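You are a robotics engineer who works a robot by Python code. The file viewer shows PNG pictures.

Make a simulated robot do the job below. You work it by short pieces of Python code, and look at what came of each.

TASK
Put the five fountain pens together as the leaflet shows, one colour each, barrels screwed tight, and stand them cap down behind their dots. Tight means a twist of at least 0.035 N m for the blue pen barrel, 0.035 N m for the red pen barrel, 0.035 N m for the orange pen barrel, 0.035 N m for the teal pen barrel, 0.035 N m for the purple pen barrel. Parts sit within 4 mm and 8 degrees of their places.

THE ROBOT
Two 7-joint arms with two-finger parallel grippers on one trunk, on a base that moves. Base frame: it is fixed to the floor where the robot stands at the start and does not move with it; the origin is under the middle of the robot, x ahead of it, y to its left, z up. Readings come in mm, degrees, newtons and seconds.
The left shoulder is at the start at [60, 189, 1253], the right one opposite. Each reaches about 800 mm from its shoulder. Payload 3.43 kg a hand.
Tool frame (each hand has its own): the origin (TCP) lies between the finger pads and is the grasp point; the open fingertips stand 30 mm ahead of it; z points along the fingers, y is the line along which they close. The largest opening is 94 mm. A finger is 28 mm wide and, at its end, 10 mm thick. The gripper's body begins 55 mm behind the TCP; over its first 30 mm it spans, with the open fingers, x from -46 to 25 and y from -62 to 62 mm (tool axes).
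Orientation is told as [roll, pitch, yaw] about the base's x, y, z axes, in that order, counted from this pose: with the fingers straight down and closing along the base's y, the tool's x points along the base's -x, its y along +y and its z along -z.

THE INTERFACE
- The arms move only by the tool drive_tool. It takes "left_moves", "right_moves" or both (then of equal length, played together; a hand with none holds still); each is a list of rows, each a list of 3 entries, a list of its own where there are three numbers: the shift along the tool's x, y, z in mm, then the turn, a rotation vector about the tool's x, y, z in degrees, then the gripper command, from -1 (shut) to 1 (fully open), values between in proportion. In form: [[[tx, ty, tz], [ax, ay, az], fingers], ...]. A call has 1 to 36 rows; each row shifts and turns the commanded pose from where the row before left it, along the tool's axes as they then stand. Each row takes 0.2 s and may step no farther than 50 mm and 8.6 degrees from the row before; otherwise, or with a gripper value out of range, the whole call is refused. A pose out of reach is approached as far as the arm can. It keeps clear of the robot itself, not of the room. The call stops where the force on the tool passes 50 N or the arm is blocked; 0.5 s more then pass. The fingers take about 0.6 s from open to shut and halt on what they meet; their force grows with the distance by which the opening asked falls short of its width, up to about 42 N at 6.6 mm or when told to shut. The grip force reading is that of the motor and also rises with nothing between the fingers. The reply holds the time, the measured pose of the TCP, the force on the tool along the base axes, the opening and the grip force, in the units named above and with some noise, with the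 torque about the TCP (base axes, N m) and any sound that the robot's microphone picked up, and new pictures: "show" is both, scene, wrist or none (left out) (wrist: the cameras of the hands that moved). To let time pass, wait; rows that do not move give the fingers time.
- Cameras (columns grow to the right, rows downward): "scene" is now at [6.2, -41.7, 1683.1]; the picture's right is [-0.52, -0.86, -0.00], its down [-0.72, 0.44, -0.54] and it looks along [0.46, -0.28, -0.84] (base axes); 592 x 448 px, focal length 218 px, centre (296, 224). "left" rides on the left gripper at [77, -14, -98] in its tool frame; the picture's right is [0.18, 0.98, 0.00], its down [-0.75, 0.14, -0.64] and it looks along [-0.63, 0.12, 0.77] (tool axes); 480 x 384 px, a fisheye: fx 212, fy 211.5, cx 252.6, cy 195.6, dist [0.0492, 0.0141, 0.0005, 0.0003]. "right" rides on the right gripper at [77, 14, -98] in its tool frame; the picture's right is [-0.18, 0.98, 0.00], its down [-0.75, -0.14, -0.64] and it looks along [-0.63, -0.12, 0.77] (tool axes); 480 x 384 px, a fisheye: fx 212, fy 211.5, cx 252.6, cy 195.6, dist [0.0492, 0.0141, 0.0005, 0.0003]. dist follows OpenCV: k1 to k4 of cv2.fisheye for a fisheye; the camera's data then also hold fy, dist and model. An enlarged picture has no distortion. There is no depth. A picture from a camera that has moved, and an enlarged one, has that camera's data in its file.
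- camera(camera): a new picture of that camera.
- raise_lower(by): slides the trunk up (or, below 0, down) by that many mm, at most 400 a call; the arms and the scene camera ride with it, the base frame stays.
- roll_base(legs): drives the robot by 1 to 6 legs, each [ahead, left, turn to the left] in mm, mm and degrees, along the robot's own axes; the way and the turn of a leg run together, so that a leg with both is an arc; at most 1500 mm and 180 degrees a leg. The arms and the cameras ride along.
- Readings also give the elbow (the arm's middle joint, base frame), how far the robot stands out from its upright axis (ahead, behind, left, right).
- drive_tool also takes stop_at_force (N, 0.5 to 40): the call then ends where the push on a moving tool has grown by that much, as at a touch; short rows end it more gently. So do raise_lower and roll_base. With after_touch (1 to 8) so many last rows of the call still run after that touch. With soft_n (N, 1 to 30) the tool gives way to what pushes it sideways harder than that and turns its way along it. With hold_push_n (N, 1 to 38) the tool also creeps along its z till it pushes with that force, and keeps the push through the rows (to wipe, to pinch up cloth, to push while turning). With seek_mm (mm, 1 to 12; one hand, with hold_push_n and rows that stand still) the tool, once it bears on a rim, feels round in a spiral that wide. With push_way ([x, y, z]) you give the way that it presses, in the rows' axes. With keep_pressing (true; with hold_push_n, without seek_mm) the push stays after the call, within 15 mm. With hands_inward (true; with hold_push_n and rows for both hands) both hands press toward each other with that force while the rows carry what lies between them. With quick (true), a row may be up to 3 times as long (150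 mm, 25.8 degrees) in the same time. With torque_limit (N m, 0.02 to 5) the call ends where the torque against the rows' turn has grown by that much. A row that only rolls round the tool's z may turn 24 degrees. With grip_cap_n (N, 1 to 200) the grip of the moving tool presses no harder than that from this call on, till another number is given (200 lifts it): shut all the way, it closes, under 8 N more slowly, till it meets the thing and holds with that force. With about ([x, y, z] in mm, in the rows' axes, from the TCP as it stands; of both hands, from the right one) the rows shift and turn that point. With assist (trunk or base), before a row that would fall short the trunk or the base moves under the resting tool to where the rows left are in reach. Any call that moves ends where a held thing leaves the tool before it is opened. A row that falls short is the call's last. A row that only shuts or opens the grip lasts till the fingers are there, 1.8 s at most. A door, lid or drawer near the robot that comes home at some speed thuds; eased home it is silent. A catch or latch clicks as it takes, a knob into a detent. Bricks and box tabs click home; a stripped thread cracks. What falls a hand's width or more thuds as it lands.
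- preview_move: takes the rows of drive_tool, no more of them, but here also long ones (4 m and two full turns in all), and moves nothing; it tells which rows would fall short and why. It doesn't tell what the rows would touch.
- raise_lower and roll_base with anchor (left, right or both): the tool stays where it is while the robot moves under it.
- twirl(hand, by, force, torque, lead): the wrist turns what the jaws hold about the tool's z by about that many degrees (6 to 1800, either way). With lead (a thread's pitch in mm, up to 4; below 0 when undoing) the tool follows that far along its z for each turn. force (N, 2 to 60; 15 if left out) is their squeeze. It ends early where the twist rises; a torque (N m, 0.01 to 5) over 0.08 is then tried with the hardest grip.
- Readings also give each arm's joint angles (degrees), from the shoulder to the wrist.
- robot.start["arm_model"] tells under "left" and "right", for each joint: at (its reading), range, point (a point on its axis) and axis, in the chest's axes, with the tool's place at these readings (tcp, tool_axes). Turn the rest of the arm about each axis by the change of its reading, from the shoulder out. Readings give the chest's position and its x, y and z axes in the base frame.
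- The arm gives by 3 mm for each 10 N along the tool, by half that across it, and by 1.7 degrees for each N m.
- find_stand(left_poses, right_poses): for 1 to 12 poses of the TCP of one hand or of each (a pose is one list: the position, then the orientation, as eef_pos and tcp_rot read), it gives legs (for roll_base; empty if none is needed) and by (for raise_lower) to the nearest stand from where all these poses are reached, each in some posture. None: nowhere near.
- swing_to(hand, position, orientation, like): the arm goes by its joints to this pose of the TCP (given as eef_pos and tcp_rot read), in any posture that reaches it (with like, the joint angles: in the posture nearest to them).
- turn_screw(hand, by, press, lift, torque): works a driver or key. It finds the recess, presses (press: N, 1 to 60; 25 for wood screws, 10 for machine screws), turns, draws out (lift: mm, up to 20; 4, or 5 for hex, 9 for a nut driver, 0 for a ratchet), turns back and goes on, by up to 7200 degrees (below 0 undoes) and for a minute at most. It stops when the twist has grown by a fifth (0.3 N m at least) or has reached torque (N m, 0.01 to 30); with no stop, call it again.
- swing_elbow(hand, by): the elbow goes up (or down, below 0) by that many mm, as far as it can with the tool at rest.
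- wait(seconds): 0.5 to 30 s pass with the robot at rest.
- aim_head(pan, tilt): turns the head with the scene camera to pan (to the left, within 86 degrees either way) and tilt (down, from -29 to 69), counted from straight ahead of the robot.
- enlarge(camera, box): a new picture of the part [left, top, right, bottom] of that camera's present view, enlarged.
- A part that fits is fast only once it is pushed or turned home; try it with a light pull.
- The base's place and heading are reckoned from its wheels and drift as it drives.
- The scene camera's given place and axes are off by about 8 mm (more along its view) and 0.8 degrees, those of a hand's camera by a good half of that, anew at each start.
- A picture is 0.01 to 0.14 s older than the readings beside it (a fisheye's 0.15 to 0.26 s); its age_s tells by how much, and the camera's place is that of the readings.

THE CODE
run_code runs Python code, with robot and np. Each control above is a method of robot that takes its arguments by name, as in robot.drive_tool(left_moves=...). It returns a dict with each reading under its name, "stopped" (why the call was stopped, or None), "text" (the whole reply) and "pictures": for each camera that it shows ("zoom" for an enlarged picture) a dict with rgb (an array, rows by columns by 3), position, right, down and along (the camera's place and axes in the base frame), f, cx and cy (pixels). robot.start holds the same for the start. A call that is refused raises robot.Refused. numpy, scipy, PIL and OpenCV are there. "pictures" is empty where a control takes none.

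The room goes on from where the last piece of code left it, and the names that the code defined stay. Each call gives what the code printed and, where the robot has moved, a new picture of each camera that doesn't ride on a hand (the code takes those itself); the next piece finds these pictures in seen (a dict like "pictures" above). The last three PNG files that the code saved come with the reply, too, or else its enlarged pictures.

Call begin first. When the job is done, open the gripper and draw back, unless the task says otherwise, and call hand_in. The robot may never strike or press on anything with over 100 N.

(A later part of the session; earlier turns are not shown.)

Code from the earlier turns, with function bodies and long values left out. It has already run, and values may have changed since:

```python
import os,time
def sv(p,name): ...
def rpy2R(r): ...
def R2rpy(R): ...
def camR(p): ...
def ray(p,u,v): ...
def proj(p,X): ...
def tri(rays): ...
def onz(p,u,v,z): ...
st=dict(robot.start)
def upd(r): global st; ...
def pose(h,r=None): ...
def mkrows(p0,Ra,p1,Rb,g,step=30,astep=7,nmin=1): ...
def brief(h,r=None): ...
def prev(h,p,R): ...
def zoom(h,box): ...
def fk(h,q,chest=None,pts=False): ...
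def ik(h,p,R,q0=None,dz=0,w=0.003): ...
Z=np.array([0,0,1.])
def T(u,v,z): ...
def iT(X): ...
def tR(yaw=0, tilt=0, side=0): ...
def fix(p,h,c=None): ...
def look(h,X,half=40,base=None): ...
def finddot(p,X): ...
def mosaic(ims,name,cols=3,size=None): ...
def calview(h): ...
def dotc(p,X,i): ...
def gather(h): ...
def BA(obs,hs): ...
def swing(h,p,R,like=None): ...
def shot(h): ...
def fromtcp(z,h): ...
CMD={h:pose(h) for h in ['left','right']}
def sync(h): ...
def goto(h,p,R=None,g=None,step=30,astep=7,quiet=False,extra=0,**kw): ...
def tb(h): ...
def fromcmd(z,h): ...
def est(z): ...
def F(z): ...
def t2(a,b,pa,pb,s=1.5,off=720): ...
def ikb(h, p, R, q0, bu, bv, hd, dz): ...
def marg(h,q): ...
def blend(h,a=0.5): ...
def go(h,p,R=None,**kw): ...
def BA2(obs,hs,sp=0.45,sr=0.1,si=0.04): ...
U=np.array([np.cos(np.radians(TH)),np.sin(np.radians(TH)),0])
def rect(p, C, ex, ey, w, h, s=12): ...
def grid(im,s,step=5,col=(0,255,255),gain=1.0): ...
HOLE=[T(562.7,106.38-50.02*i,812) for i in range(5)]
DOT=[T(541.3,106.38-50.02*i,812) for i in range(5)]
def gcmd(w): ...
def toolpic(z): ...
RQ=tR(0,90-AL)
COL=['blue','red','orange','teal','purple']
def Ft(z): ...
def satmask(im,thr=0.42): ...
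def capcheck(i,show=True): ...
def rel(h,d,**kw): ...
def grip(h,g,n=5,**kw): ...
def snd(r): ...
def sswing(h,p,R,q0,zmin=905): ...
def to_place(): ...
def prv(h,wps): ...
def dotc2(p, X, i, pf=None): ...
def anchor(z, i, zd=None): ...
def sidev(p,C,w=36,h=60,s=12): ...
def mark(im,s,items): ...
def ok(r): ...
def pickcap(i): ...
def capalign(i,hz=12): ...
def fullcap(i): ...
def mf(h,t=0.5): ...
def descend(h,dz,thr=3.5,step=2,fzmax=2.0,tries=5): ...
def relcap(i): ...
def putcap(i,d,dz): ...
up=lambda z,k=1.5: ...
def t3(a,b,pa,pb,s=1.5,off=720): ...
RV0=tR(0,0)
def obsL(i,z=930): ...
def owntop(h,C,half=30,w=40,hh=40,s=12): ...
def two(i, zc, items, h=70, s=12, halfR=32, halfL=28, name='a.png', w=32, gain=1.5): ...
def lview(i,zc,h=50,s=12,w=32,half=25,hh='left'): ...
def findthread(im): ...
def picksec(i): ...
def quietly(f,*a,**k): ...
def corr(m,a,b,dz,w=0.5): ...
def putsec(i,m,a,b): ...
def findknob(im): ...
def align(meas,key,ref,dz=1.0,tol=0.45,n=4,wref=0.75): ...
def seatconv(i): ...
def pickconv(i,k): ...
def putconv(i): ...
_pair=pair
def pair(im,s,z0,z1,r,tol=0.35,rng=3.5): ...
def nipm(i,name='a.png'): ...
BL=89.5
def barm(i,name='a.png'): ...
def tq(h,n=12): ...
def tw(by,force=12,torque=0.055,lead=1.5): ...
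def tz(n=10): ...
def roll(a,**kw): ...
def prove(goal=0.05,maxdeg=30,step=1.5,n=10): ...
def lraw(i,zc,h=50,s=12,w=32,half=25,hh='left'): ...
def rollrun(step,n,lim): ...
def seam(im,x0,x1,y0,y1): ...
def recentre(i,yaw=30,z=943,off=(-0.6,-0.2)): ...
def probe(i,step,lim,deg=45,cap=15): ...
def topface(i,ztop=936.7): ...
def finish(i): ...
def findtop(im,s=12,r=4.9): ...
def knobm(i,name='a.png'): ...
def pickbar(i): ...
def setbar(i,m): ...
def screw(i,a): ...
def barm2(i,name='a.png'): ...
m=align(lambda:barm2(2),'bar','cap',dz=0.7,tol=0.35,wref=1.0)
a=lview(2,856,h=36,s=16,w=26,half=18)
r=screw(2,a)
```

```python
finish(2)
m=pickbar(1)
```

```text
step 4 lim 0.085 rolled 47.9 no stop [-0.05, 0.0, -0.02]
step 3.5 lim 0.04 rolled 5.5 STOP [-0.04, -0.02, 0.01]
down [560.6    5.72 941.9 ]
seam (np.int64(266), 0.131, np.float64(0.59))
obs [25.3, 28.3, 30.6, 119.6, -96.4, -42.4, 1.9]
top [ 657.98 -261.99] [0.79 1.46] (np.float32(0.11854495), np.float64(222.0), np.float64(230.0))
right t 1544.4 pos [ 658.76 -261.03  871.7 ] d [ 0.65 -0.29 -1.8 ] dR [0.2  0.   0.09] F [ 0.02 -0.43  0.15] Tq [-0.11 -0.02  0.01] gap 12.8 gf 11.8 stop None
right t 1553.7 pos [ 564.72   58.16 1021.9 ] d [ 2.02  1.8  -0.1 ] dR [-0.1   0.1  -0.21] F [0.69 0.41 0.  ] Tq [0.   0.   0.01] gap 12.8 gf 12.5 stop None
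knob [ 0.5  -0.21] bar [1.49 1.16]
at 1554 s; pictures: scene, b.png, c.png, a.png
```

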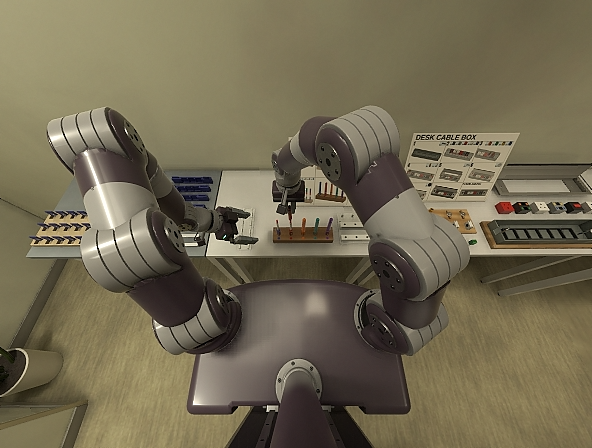

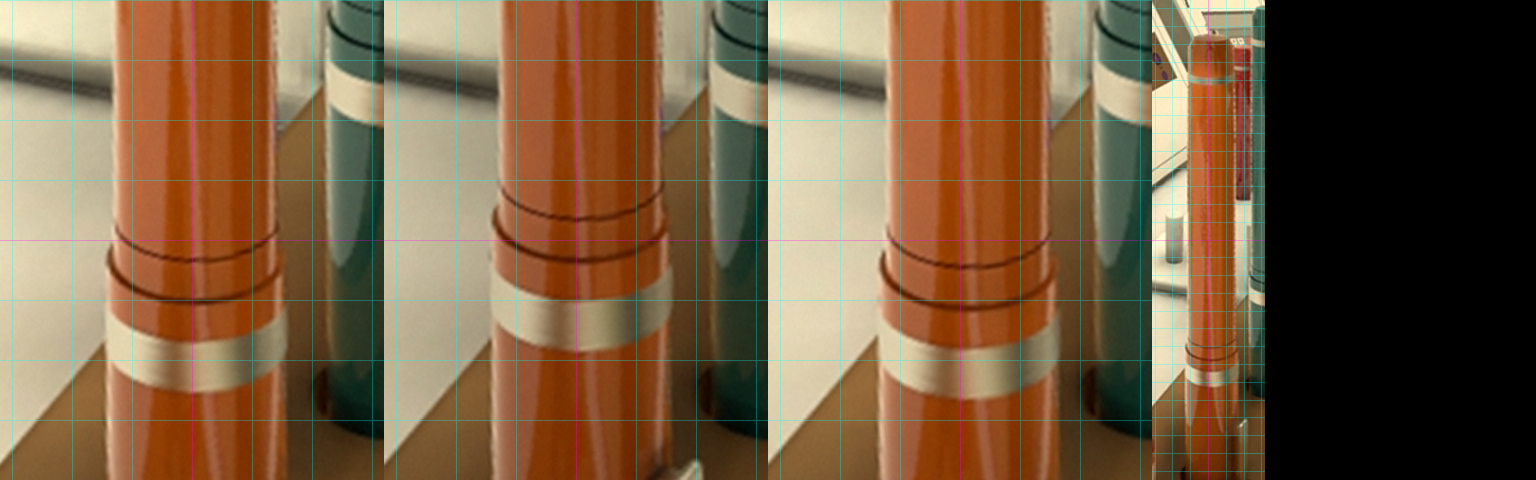

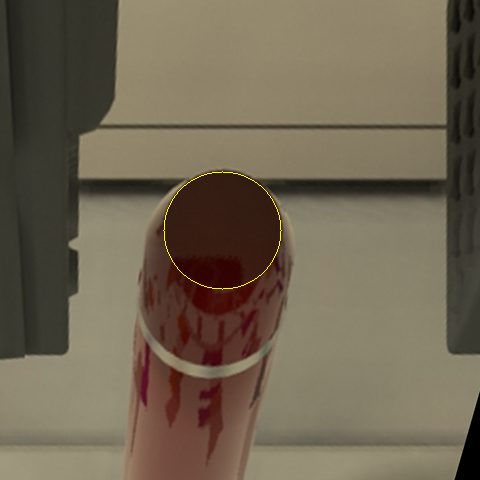

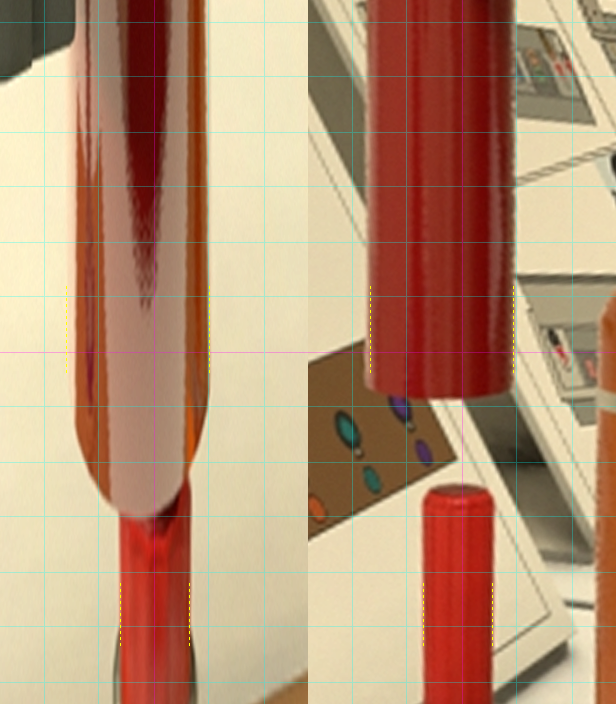

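```python
def setbar(i,m):
    d=m['bar']-0.75*m['knob']; assert np.hypot(*d)<3.5
    ok(rel('right',(-d[0],-d[1],-3),step=2,stop_at_force=3,quiet=True))
    assert descend('right',CMD['right'][0][2]-BL-864,thr=3,step=2.5)
    for k in range(3):
        m=align(lambda:barm2(i),'bar','cap',dz=0.7,tol=0.4,wref=1.0)
        r=quietly(rel,'right',(0,0,-14),step=1,stop_at_force=2.5); snd(r); zz=iT(pose('right')[0]-HOLE[i]); print('contact',r['bad'],mf('right'),zz)
        if zz[2]<133.8: break
        ok(rel('right',(0,0,5),step=2,quiet=True))
    a=lview(i,856,h=36,s=16,w=26,half=18); mosaic([a],'b.png'); return a
a=setbar(1,m)
```

```text
desc [562.63  56.18 954.2 ] F [ 0.26  0.01 -0.31] 
  align bar [-0.02 -0.71] cap [0.06 1.11] d [-0.08 -1.82]
  align bar [-0.14  1.52] cap [ 0.68 -0.17] d [-0.82  1.69]
  align bar [ 1.26 -0.07] cap [0.05 1.14] d [ 1.21 -1.21]
  align bar [0.27 0.89] cap [-0.01  1.28] d [ 0.28 -0.39]
  align end [0.26 0.92] [ 0.71 -0.38]
contact True [0.11 0.13 0.09] [  0.48   1.58 134.5 ]
  align bar [-0.83  1.1 ] cap [-0.08  1.37] d [-0.75 -0.27]
  align bar [-0.05  1.99] cap [0.59 0.02] d [-0.64  1.97]
  align bar [1.07 0.29] cap [0.06 1.11] d [ 1.01 -0.82]
  align bar [-0.46  1.17] cap [-0.01  1.28] d [-0.44 -0.11]
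  align end [-0.47  1.2 ] [-0.01  1.28]
contact True [ 0.03  0.3  -0.06] [  0.96   0.48 133.6 ]
at 1577 s; pictures: scene, a.png, b.png
```

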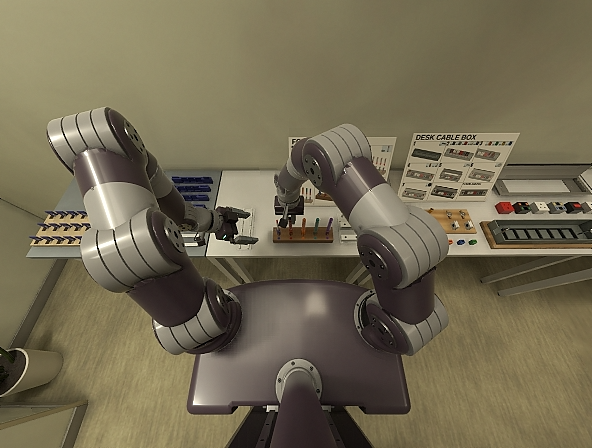

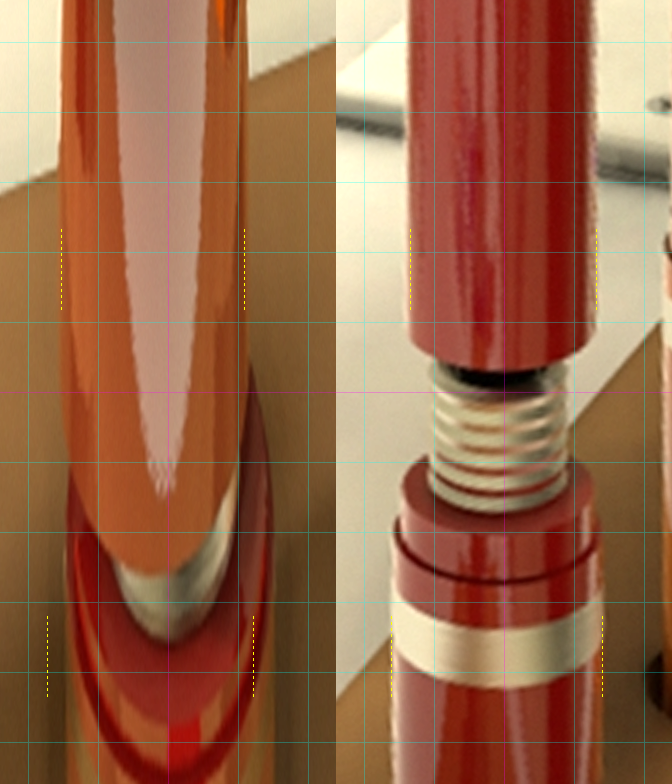

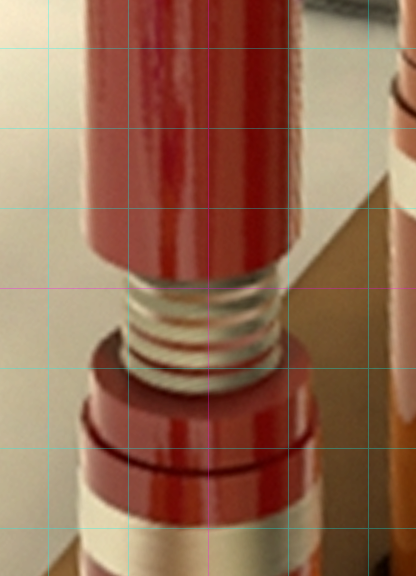

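```python
def fixedref(i,ref):
    m=barm2(i); m['ref']=np.array(ref); return m
ok(rel('right',(0,0,5),step=2,quiet=True))
m=align(lambda:fixedref(1,(0.65,-0.25)),'bar','ref',dz=0.5,tol=0.4,wref=1.0)
r=quietly(rel,'right',(0,0,-14),step=1,stop_at_force=2.5); snd(r); print('contact',r['bad'],mf('right'),iT(pose('right')[0]-HOLE[1]))
a=lview(1,856,h=36,s=16,w=26,half=18); mosaic([a],'b.png')
```

```text
align bar [0.16 0.63] ref [ 0.65 -0.25] d [-0.49  0.88]
  align bar [ 0.02 -0.36] ref [ 0.65 -0.25] d [-0.63 -0.11]
  align bar [ 0.03 -0.39] ref [ 0.65 -0.25] d [-0.62 -0.14]
  align bar [ 0.97 -0.47] ref [ 0.65 -0.25] d [ 0.32 -0.22]
contact True [ 0.05 -0.06  0.12] [  2.88  -0.44 133.5 ]
at 1584 s; pictures: scene, a.png, b.png
```

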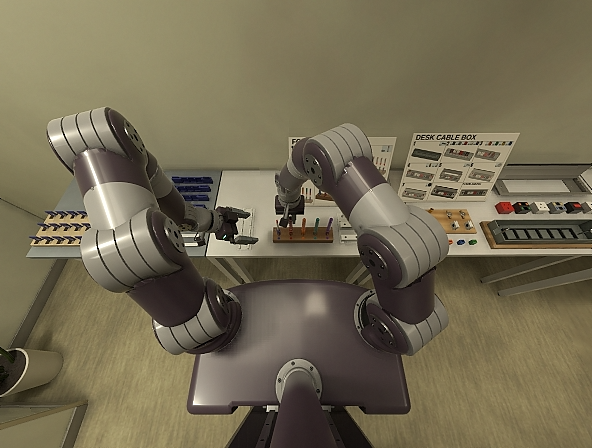

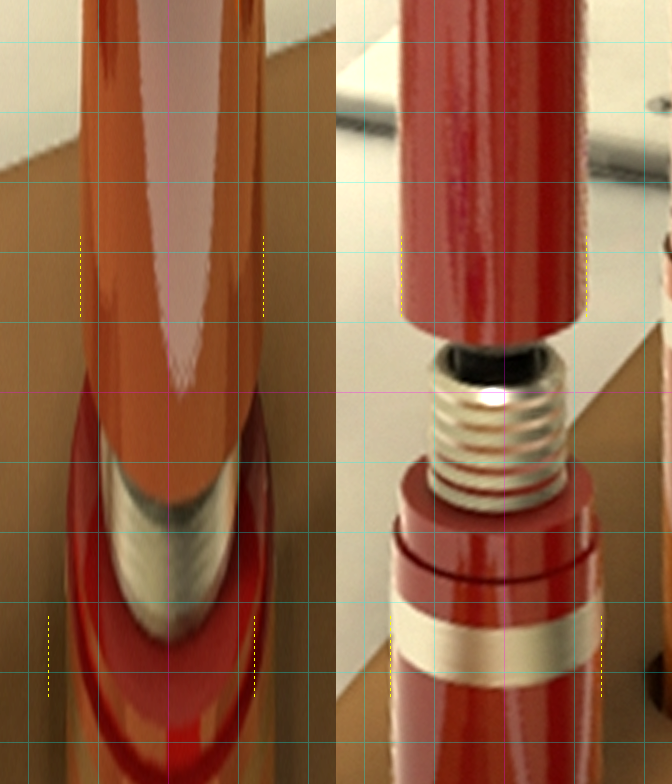

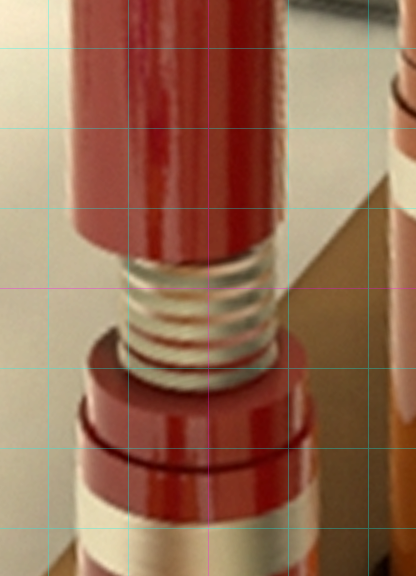

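```python
ok(rel('right',(-1.1,0,1.5),quiet=True))
m=align(lambda:fixedref(1,(0.65,-0.2)),'bar','ref',dz=0.0,tol=0.35,wref=1.0)
for k in range(5):
    r=quietly(rel,'right',(0,0,-2),step=1,stop_at_force=2.5); snd(r); print(r['bad'],mf('right'),iT(pose('right')[0]-HOLE[1]))
    if r['bad']: break
a=lview(1,856,h=36,s=16,w=26,half=18); mosaic([a],'b.png')
```

```text
align bar [ 0.57 -0.12] ref [ 0.65 -0.2 ] d [-0.08  0.08]
False [-0.2   0.09 -0.4 ] [  1.33  -0.13 134.2 ]
False [-0.31  0.21  0.03] [  0.55  -0.35 130.2 ]
False [0.13 0.64 0.7 ] [ -0.     0.17 129.7 ]
True [0.19 0.2  0.33] [  0.05   0.3  129.7 ]
at 1591 s; pictures: scene, a.png, b.png
```

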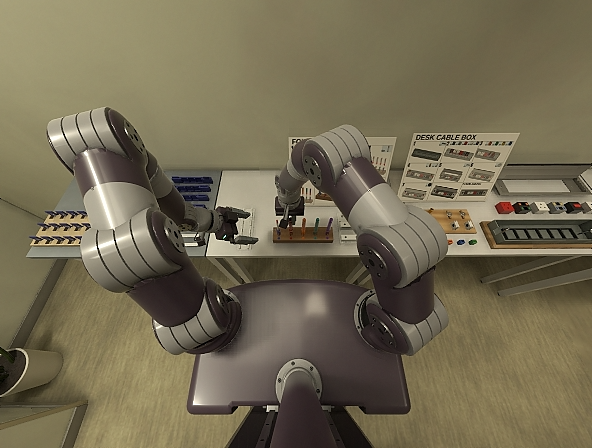

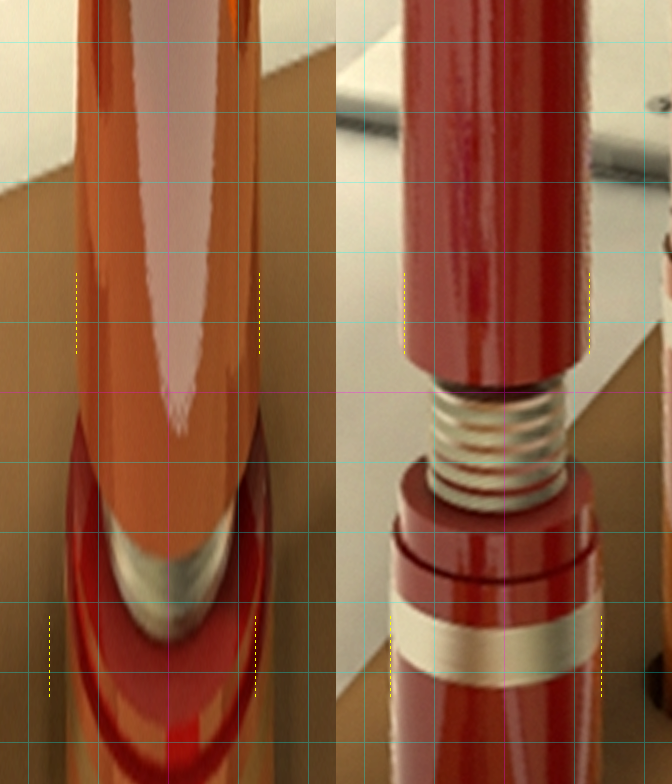

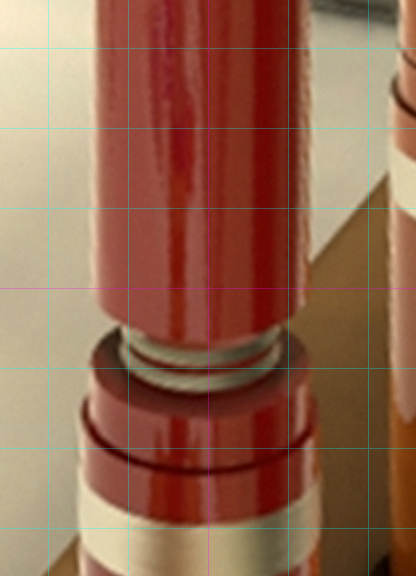

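```python
def screw(i,a):
    recentre(i,0,z=944)
    r=tw(720)
    b_=lview(i,856,h=36,s=16,w=26,half=18)
    assert not r['stopped']
    recentre(i,0,z=943)
    r=tw(600)
    c_=lview(i,856,h=36,s=16,w=26,half=18); print(seam(c_,195,220,395,440))
    mosaic([a,b_,c_],'b.png'); return r
r=screw(1,a)
```

```text
twirl None ['fingers rolled: 720.0', 'strokes: 6'] [] [563.39  57.7  941.9 ] [-0.7, 0.2, -23.7] 22.0
twirl the twist at the wrist rose to the torque asked for ['fingers rolled: 386.0', 'strokes: 5', 'stopped: the twist at the wrist rose to the torque asked for'] [] [563.99  55.56 942.1 ] [-0.4, 0.7, -7.4] 20.9
(np.int64(417), 0.19, np.float64(0.52))
at 1671 s; pictures: scene, b.png
```

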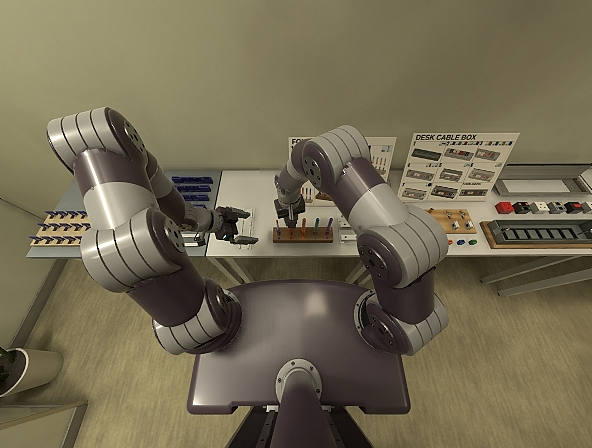

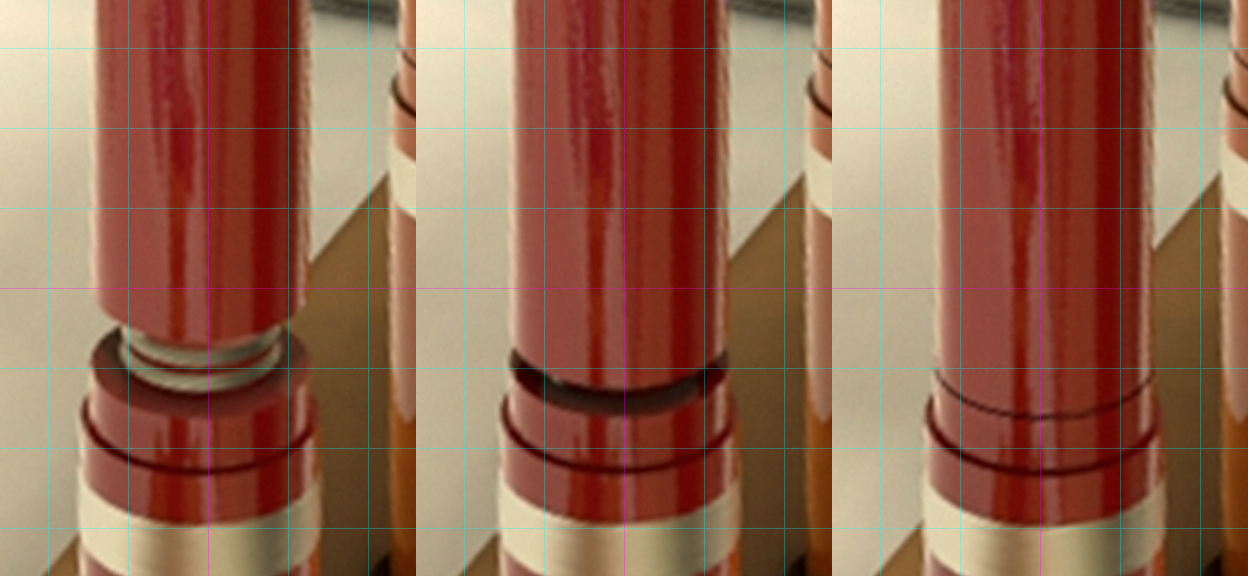

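```python
finish(1)
q,e=ik('right',HOLE[0]+(1052-812)*Z,RV0); print(q,e)
q2,e2=ik('right',T(657,-351,1000),RV0); print(q2,e2)
assert e<0.5 and e2<0.5
m=pickbar(0)
```

```text
step 4 lim 0.085 rolled 48.0 no stop [0.13, -0.05, 0.04]
step 3.5 lim 0.04 rolled 8.4 STOP [0.05, -0.04, 0.03]
down [561.17  54.78 943.3 ]
seam (np.int64(267), 0.129, np.float64(0.58))
[-36.81  26.95  25.44  81.85   0.15  45.64  36.4 ] 7.686746526215791e-05
[ 23.59  42.71  21.94  68.44   0.21  46.95 -24.04] 0.0003594240035571054
obs [34.4, 31.9, 26.1, 116.9, -109.1, -43.6, 6.8]
top [ 657.27 -352.49] [ 0.04 -0.04] (np.float32(0.11940732), np.float64(240.0), np.float64(239.0))
right t 1711.8 pos [ 657.99 -351.69  870.  ] d [ 0.77  0.33 -3.5 ] dR [ 0.3   0.2  -0.01] F [ 0.06  0.08 -0.1 ] Tq [-0.02 -0.01  0.01] gap 13.1 gf 12.9 stop None
right t 1723.4 pos [ 562.9   106.95 1021.1 ] d [ 0.2   0.57 -0.9 ] dR [-0.1  -0.3  -0.01] F [ 0.32 -0.73 -0.1 ] Tq [ 0.01 -0.02  0.02] gap 13.1 gf 12.4 stop None
knob [-0.04  0.16] bar [1.08 0.53]
at 1724 s; pictures: scene, b.png, c.png, a.png
```

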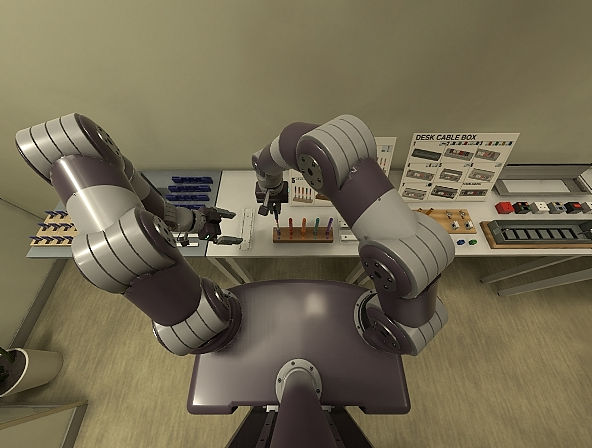

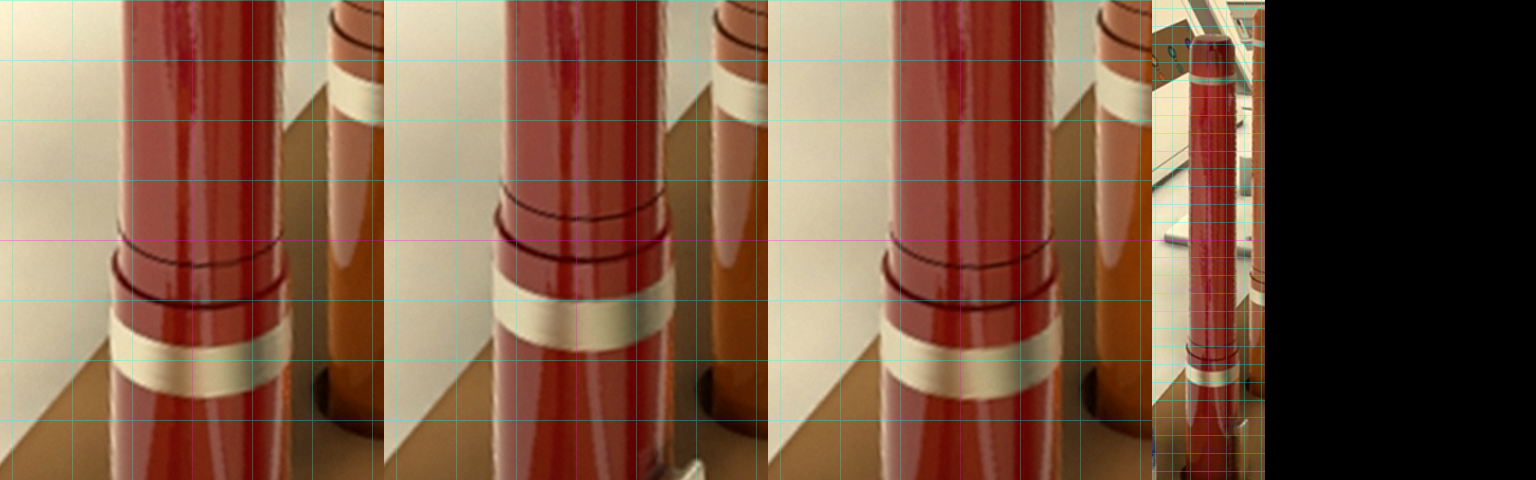

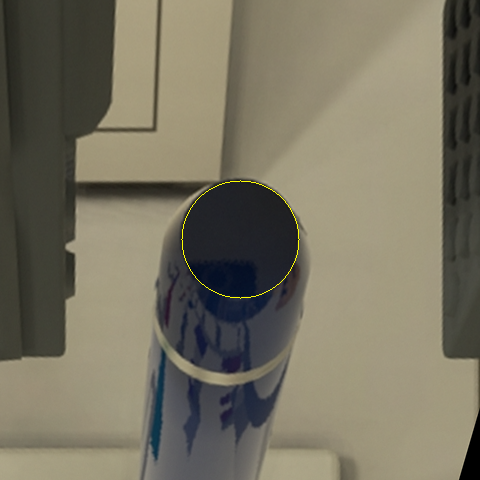

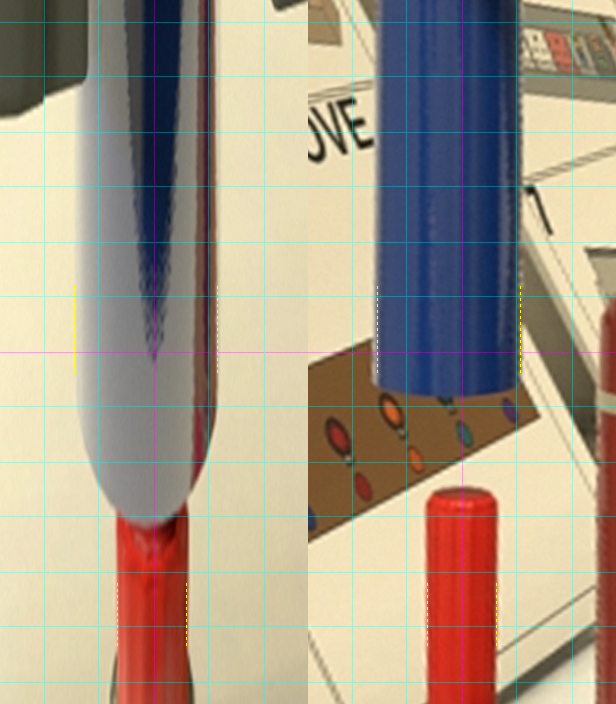

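```python
BL=87.3
d=m['bar']-0.75*m['knob']
ok(rel('right',(-d[0],-d[1],-3),step=2,stop_at_force=3,quiet=True))
assert descend('right',CMD['right'][0][2]-BL-863,thr=3,step=2.5)
m=align(lambda:fixedref(0,(0.0,0.1)),'bar','ref',dz=0.3,tol=0.35,wref=1.0); print('cap',m['cap'])
for k in range(7):
    r=quietly(rel,'right',(0,0,-2),step=1,stop_at_force=2.5); snd(r); print(r['bad'],mf('right'),iT(pose('right')[0]-HOLE[0]))
    if r['bad']: break
a=lview(0,856,h=36,s=16,w=26,half=18); mosaic([a],'b.png')
```

```text
desc [562.51 105.59 949.3 ] F [ 0.08 -0.25 -0.06] 
  align bar [-0.67 -0.9 ] ref [0.  0.1] d [-0.67 -1.  ]
  align bar [0.29 0.02] ref [0.  0.1] d [ 0.29 -0.08]
cap [ 0.14 -0.08]
False [-0.04 -0.07  0.08] [  1.94   1.33 133.8 ]
True [0.03 0.01 0.59] [  0.47   0.69 133.8 ]
at 1736 s; pictures: scene, a.png, b.png
```

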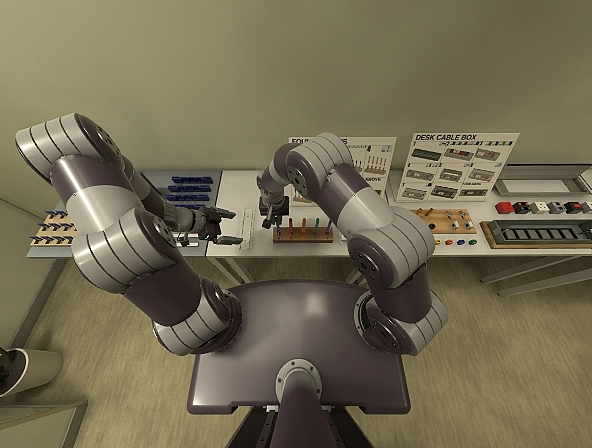

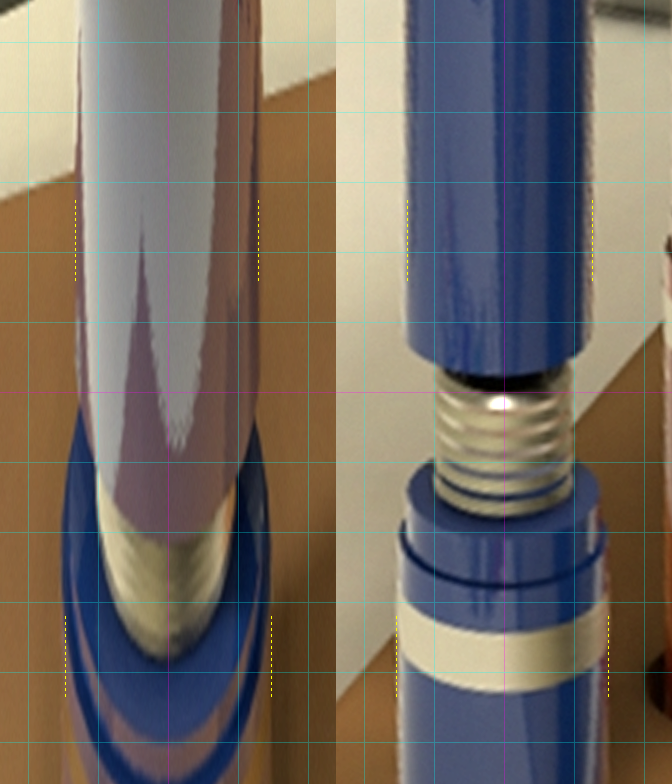

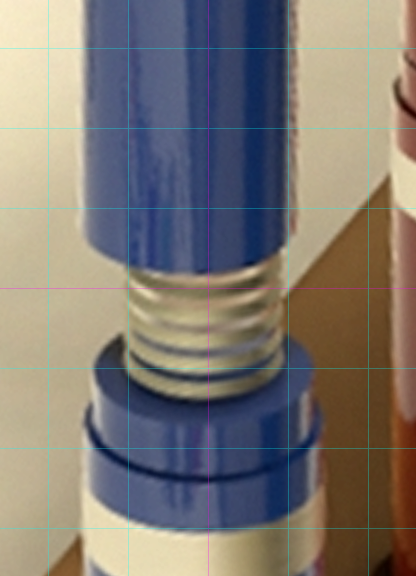

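```python
ok(rel('right',(-0.9,-0.2,1.5),quiet=True))
m=align(lambda:fixedref(0,(0.1,0.0)),'bar','ref',dz=0.0,tol=0.35,wref=1.0); print(m['cap'])
for k in range(5):
    r=quietly(rel,'right',(0,0,-2),step=1,stop_at_force=2.5); snd(r); print(r['bad'],mf('right'),iT(pose('right')[0]-HOLE[0]))
    if r['bad']: break
a=lview(0,856,h=36,s=16,w=26,half=18); mosaic([a],'b.png')
```

```text
align bar [-0.16  0.69] ref [0.1 0. ] d [-0.26  0.69]
  align bar [ 0.83 -0.53] ref [0.1 0. ] d [ 0.73 -0.53]
  align bar [-0.18  0.24] ref [0.1 0. ] d [-0.28  0.24]
  align bar [-0.18  0.24] ref [0.1 0. ] d [-0.28  0.24]
  align end [ 0.76 -0.74] [0.1 0. ]
[ 0.2  -0.09]
False [-0.47 -0.18  1.32] [ -1.18  -0.02 133.1 ]
True [ 0.18 -0.09  0.6 ] [ -1.17   0.2  133.2 ]
at 1744 s; pictures: scene, a.png, b.png
```

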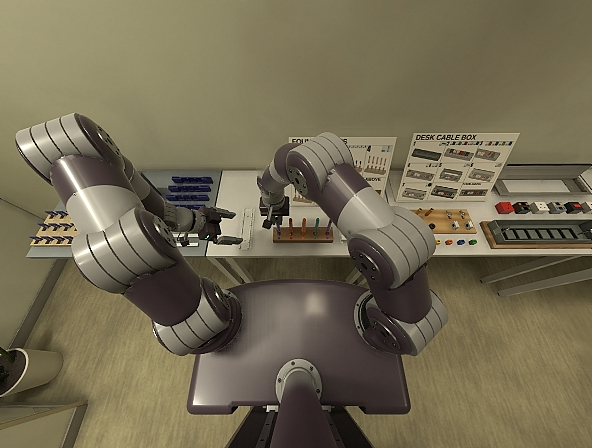

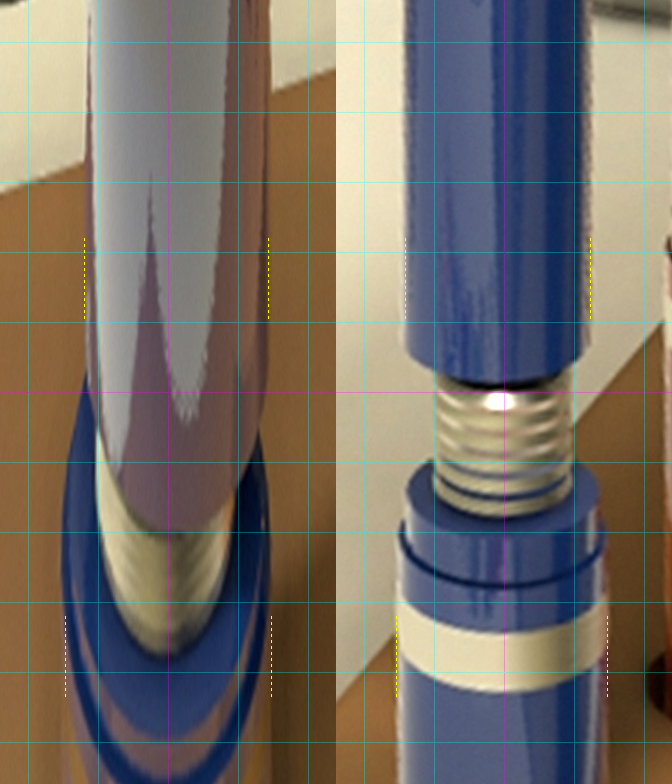

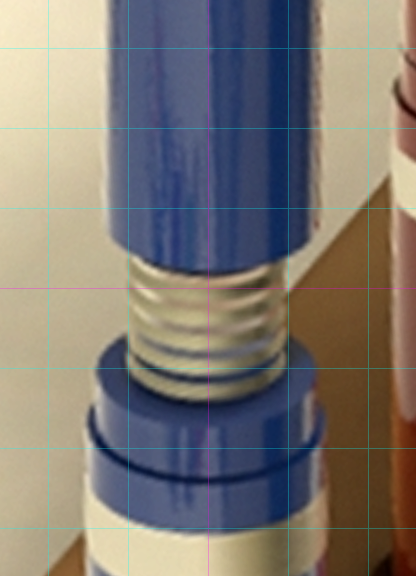

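```python
done=False
for k in range(8):
    m=barm2(0); d=m['bar']-m['cap']; print('at touch',m['bar'],m['cap'],d)
    if np.hypot(*d)>2: d=m['bar']-np.array([0.1,0])
    ok(rel('right',(-0.7*d[0],-0.7*d[1],1.3),quiet=True))
    r=quietly(rel,'right',(0,0,-8),step=0.8,stop_at_force=2.5); snd(r); zz=iT(pose('right')[0]-HOLE[0]); print(r['bad'],mf('right'),zz)
    if zz[2]<131.3: done=True; break
a=lview(0,856,h=36,s=16,w=26,half=18); mosaic([a],'b.png')
```

```text
at touch [-0.24 -0.52] [0.13 0.08] [-0.37 -0.59]
True [ 0.13 -0.13 -0.34] [ -1.06  -0.3  133.6 ]
at touch [0.39 0.36] [ 0.34 -0.17] [0.05 0.53]
True [ 0.04 -0.21  0.64] [ -0.4   -0.56 130.6 ]
at 1751 s; pictures: scene, a.png, b.png
```

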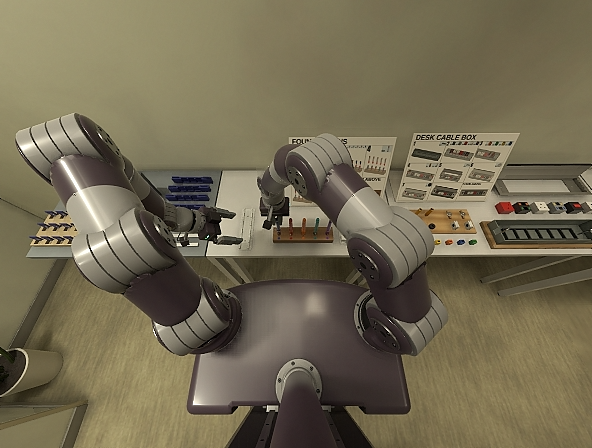

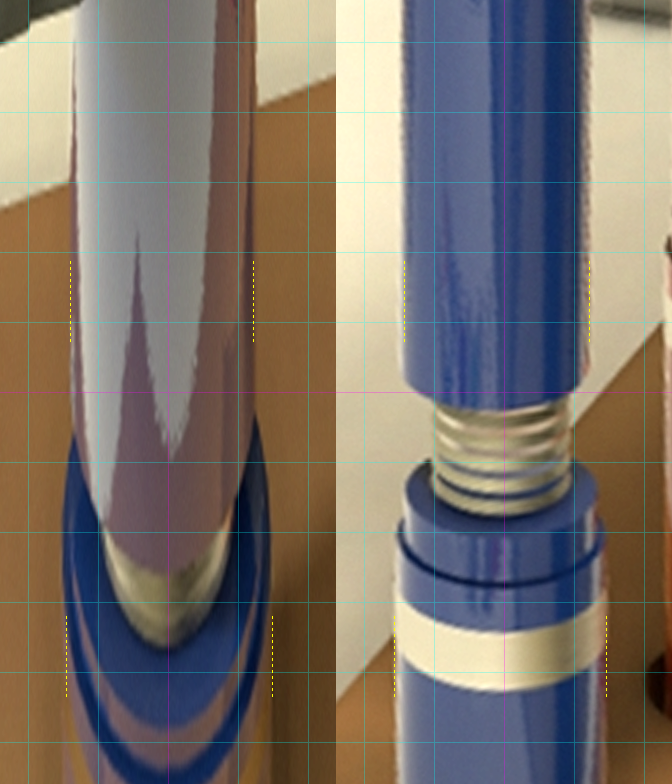

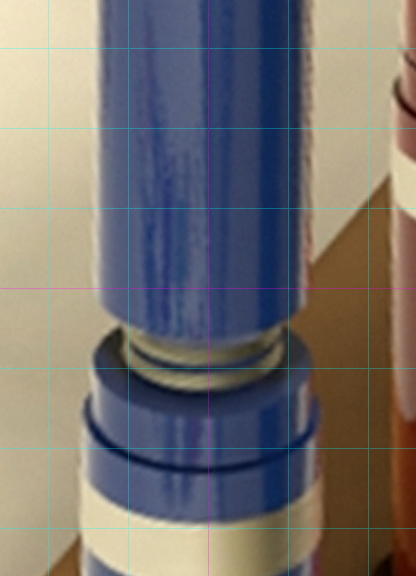

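```python
r=screw(0,a); os.replace('b.png','a.png')
assert r['stopped']
finish(0)
```

```text
twirl None ['fingers rolled: 720.0', 'strokes: 6'] [] [563.79 106.14 942.  ] [-0.6, -0.1, -24.5] 21.5
twirl the twist at the wrist rose to the torque asked for ['fingers rolled: 411.0', 'strokes: 5', 'stopped: the twist at the wrist rose to the torque asked for'] [] [561.29 106.15 943.9 ] [-0.1, 0.6, -40.9] 21.4
(np.int64(418), 0.192, np.float64(0.53))
step 4 lim 0.085 rolled 48.1 no stop [-0.17, 0.06, 0.03]
step 3.5 lim 0.04 rolled 20.1 STOP [0.02, -0.02, -0.01]
down [563.22 105.46 943.  ]
seam (np.int64(266), 0.122, np.float64(0.61))
at 1863 s; pictures: scene, a.png, b.png
```

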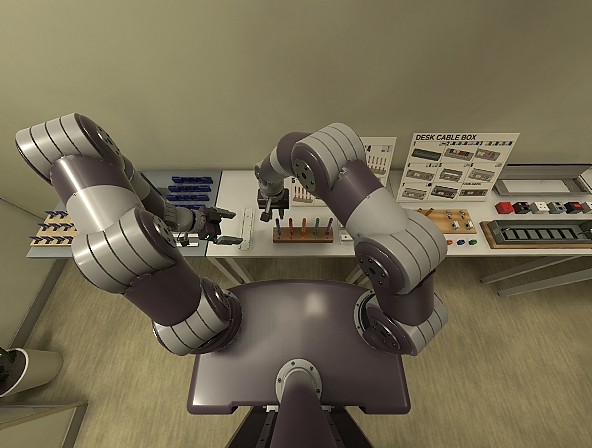

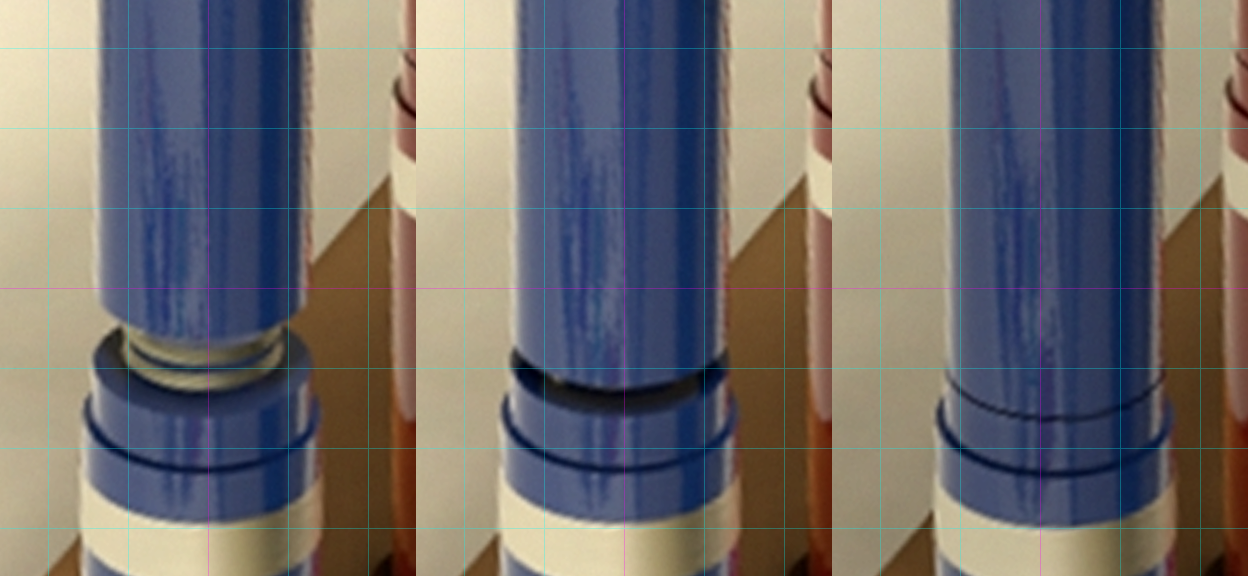

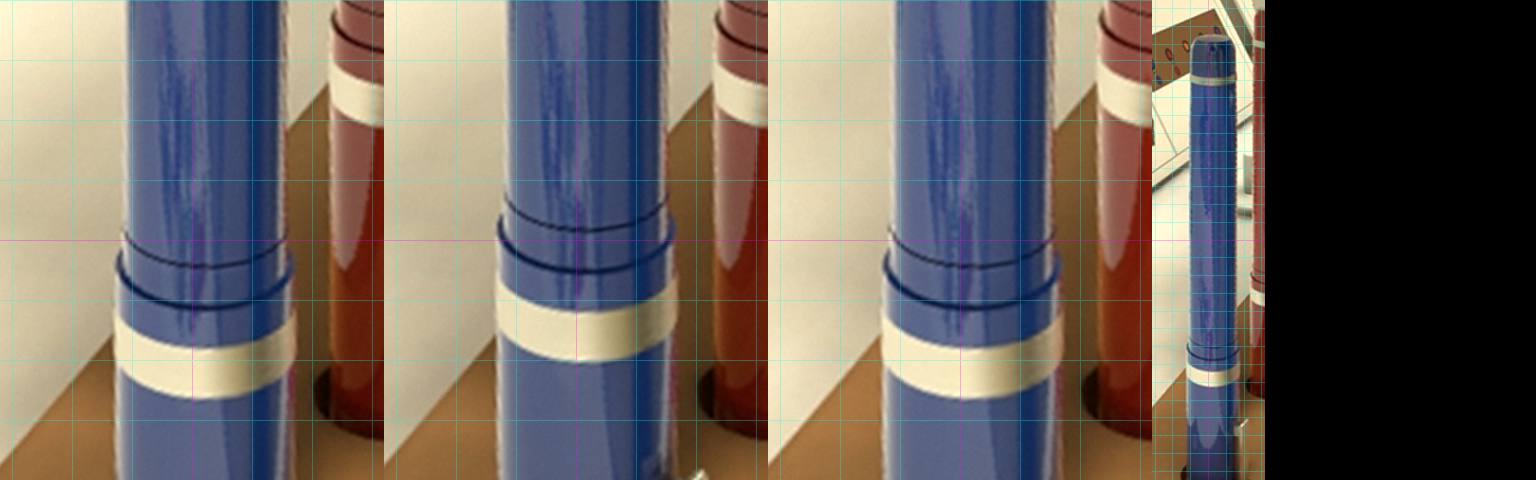

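```python
c=CMD['right'][0]; ok(go('right',[c[0],c[1],1010],RV0,quiet=True)); ok(go('right',T(520,-330,1010),RV0,quiet=True))
assert prv('left',[(T(490,240,960),RQ),(T(490,120,900),RQ),(T(490,-80,900),RQ)])
ok(go('left',T(490,240,960),RQ,quiet=True)); print(st['left_joint angles'])
def front(i):
    hv=iT(HOLE[i])[1]
    ok(go('left',T(490,hv+14,895),RQ,quiet=True))
    b=shot('left'); C=HOLE[i]+15*Z; z=look('left',C,22,b); zd=look('left',DOT[i],18,b); p=anchor(z,i,zd)
    im,ex=sidev(p,C,22,44,16); 
    cc,rc=_pair(im,16,12.5,15.5,7.5,0.2,2); 
    imc,_=sidev(p,C-10.7*U,22,44,16)
    kc,rk=_pair(imc,16,-11,-3,2.1,0.25,3)
    print(COL[i],'ex',iT(ex),'cap',round(cc,2),round(rc,2),'clip',round(kc,2),round(rk,2),'yaw ccw',round(np.degrees((kc-cc)/10.7),1))
    return mark(grid(imc,16,5,gain=1.8),16,[(-11,-3,kc,rk),(12.5,15.5,cc*.95,rc*.95)]),np.degrees((kc-cc)/10.7)
res=[front(i) for i in range(5)]
mosaic([r[0] for r in res],'a.png',5)
```

```text
17 left hand would fall short: row 8, 9, 10, 11, 12, 13, 14, 15, 16, 17 (row 8: the arm would meet the robot's body; short by 3.0 mm and 6.0 degrees; the last pose is in reach with the trunk moved by -150.0 mm; with assist the robot looks for a place from which the rows are in reach)
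Traceback (most recent call last):
  File "code112", line 3, in <module>
    assert prv('left',[(T(490,240,960),RQ),(T(490,120,900),RQ),(T(490,-80,900),RQ)])
           ~~~^^^^^^^^^^^^^^^^^^^^^^^^^^^^^^^^^^^^^^^^^^^^^^^^^^^^^^^^^^^^^^^^^^^^^^
AssertionError
at 1867 s; pictures: scene
```

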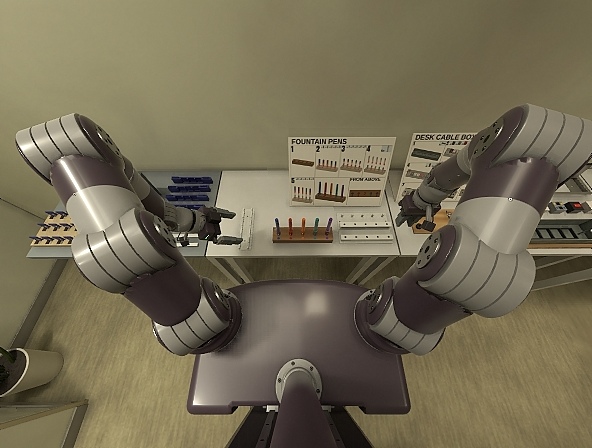

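```python
ok(go('right',T(475,-200,1000),RV0,quiet=True,g=1))
assert prv('right',[(T(475,-108,885),RV0),(T(475,92,885),RV0)])
def front(i):
    hv=iT(HOLE[i])[1]
    ok(go('right',T(475,hv-14,885),RV0,quiet=True))
    b=shot('right'); C=HOLE[i]+15*Z; z=look('right',C,18,b); zd=look('right',DOT[i],18,b); p=anchor(z,i,zd)
    im,ex=sidev(p,C,22,60,12); 
    cc,rc=_pair(im,12,13,17,7.5,0.2,2); 
    imc,_=sidev(p,C-10.7*U,22,60,12)
    kc,rk=_pair(imc,12,-11,-3,2.1,0.25,3)
    print(COL[i],'ex',iT(ex),'cap',round(cc,2),round(rc,2),'clip',round(kc,2),round(rk,2),'yaw ccw',round(np.degrees((kc-cc)/10.7),1))
    return mark(grid(imc,12,5,gain=1.6),12,[(-11,-3,kc,rk),(21,25,cc*.93,rc*.93)]),np.degrees((kc-cc)/10.7)
res=[front(i) for i in (4,3,2,1,0)][::-1]
mosaic([r[0] for r in res],'a.png',5)
```

```text
9 every row is in reach
purple ex [-0. -1.  0.] cap 0.77 7.35 clip -0.75 2.05 yaw ccw -8.2
teal ex [-0. -1.  0.] cap 0.47 7.35 clip -0.75 2.05 yaw ccw -6.6
orange ex [-0. -1.  0.] cap 0.47 7.3 clip -0.75 2.05 yaw ccw -6.6
red ex [-0.01 -1.    0.  ] cap 0.75 7.3 clip -0.73 2.05 yaw ccw -7.9
blue ex [-0.01 -1.    0.  ] cap 0.92 7.3 clip -0.75 2.05 yaw ccw -9.0
at 1875 s; pictures: scene, a.png
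```

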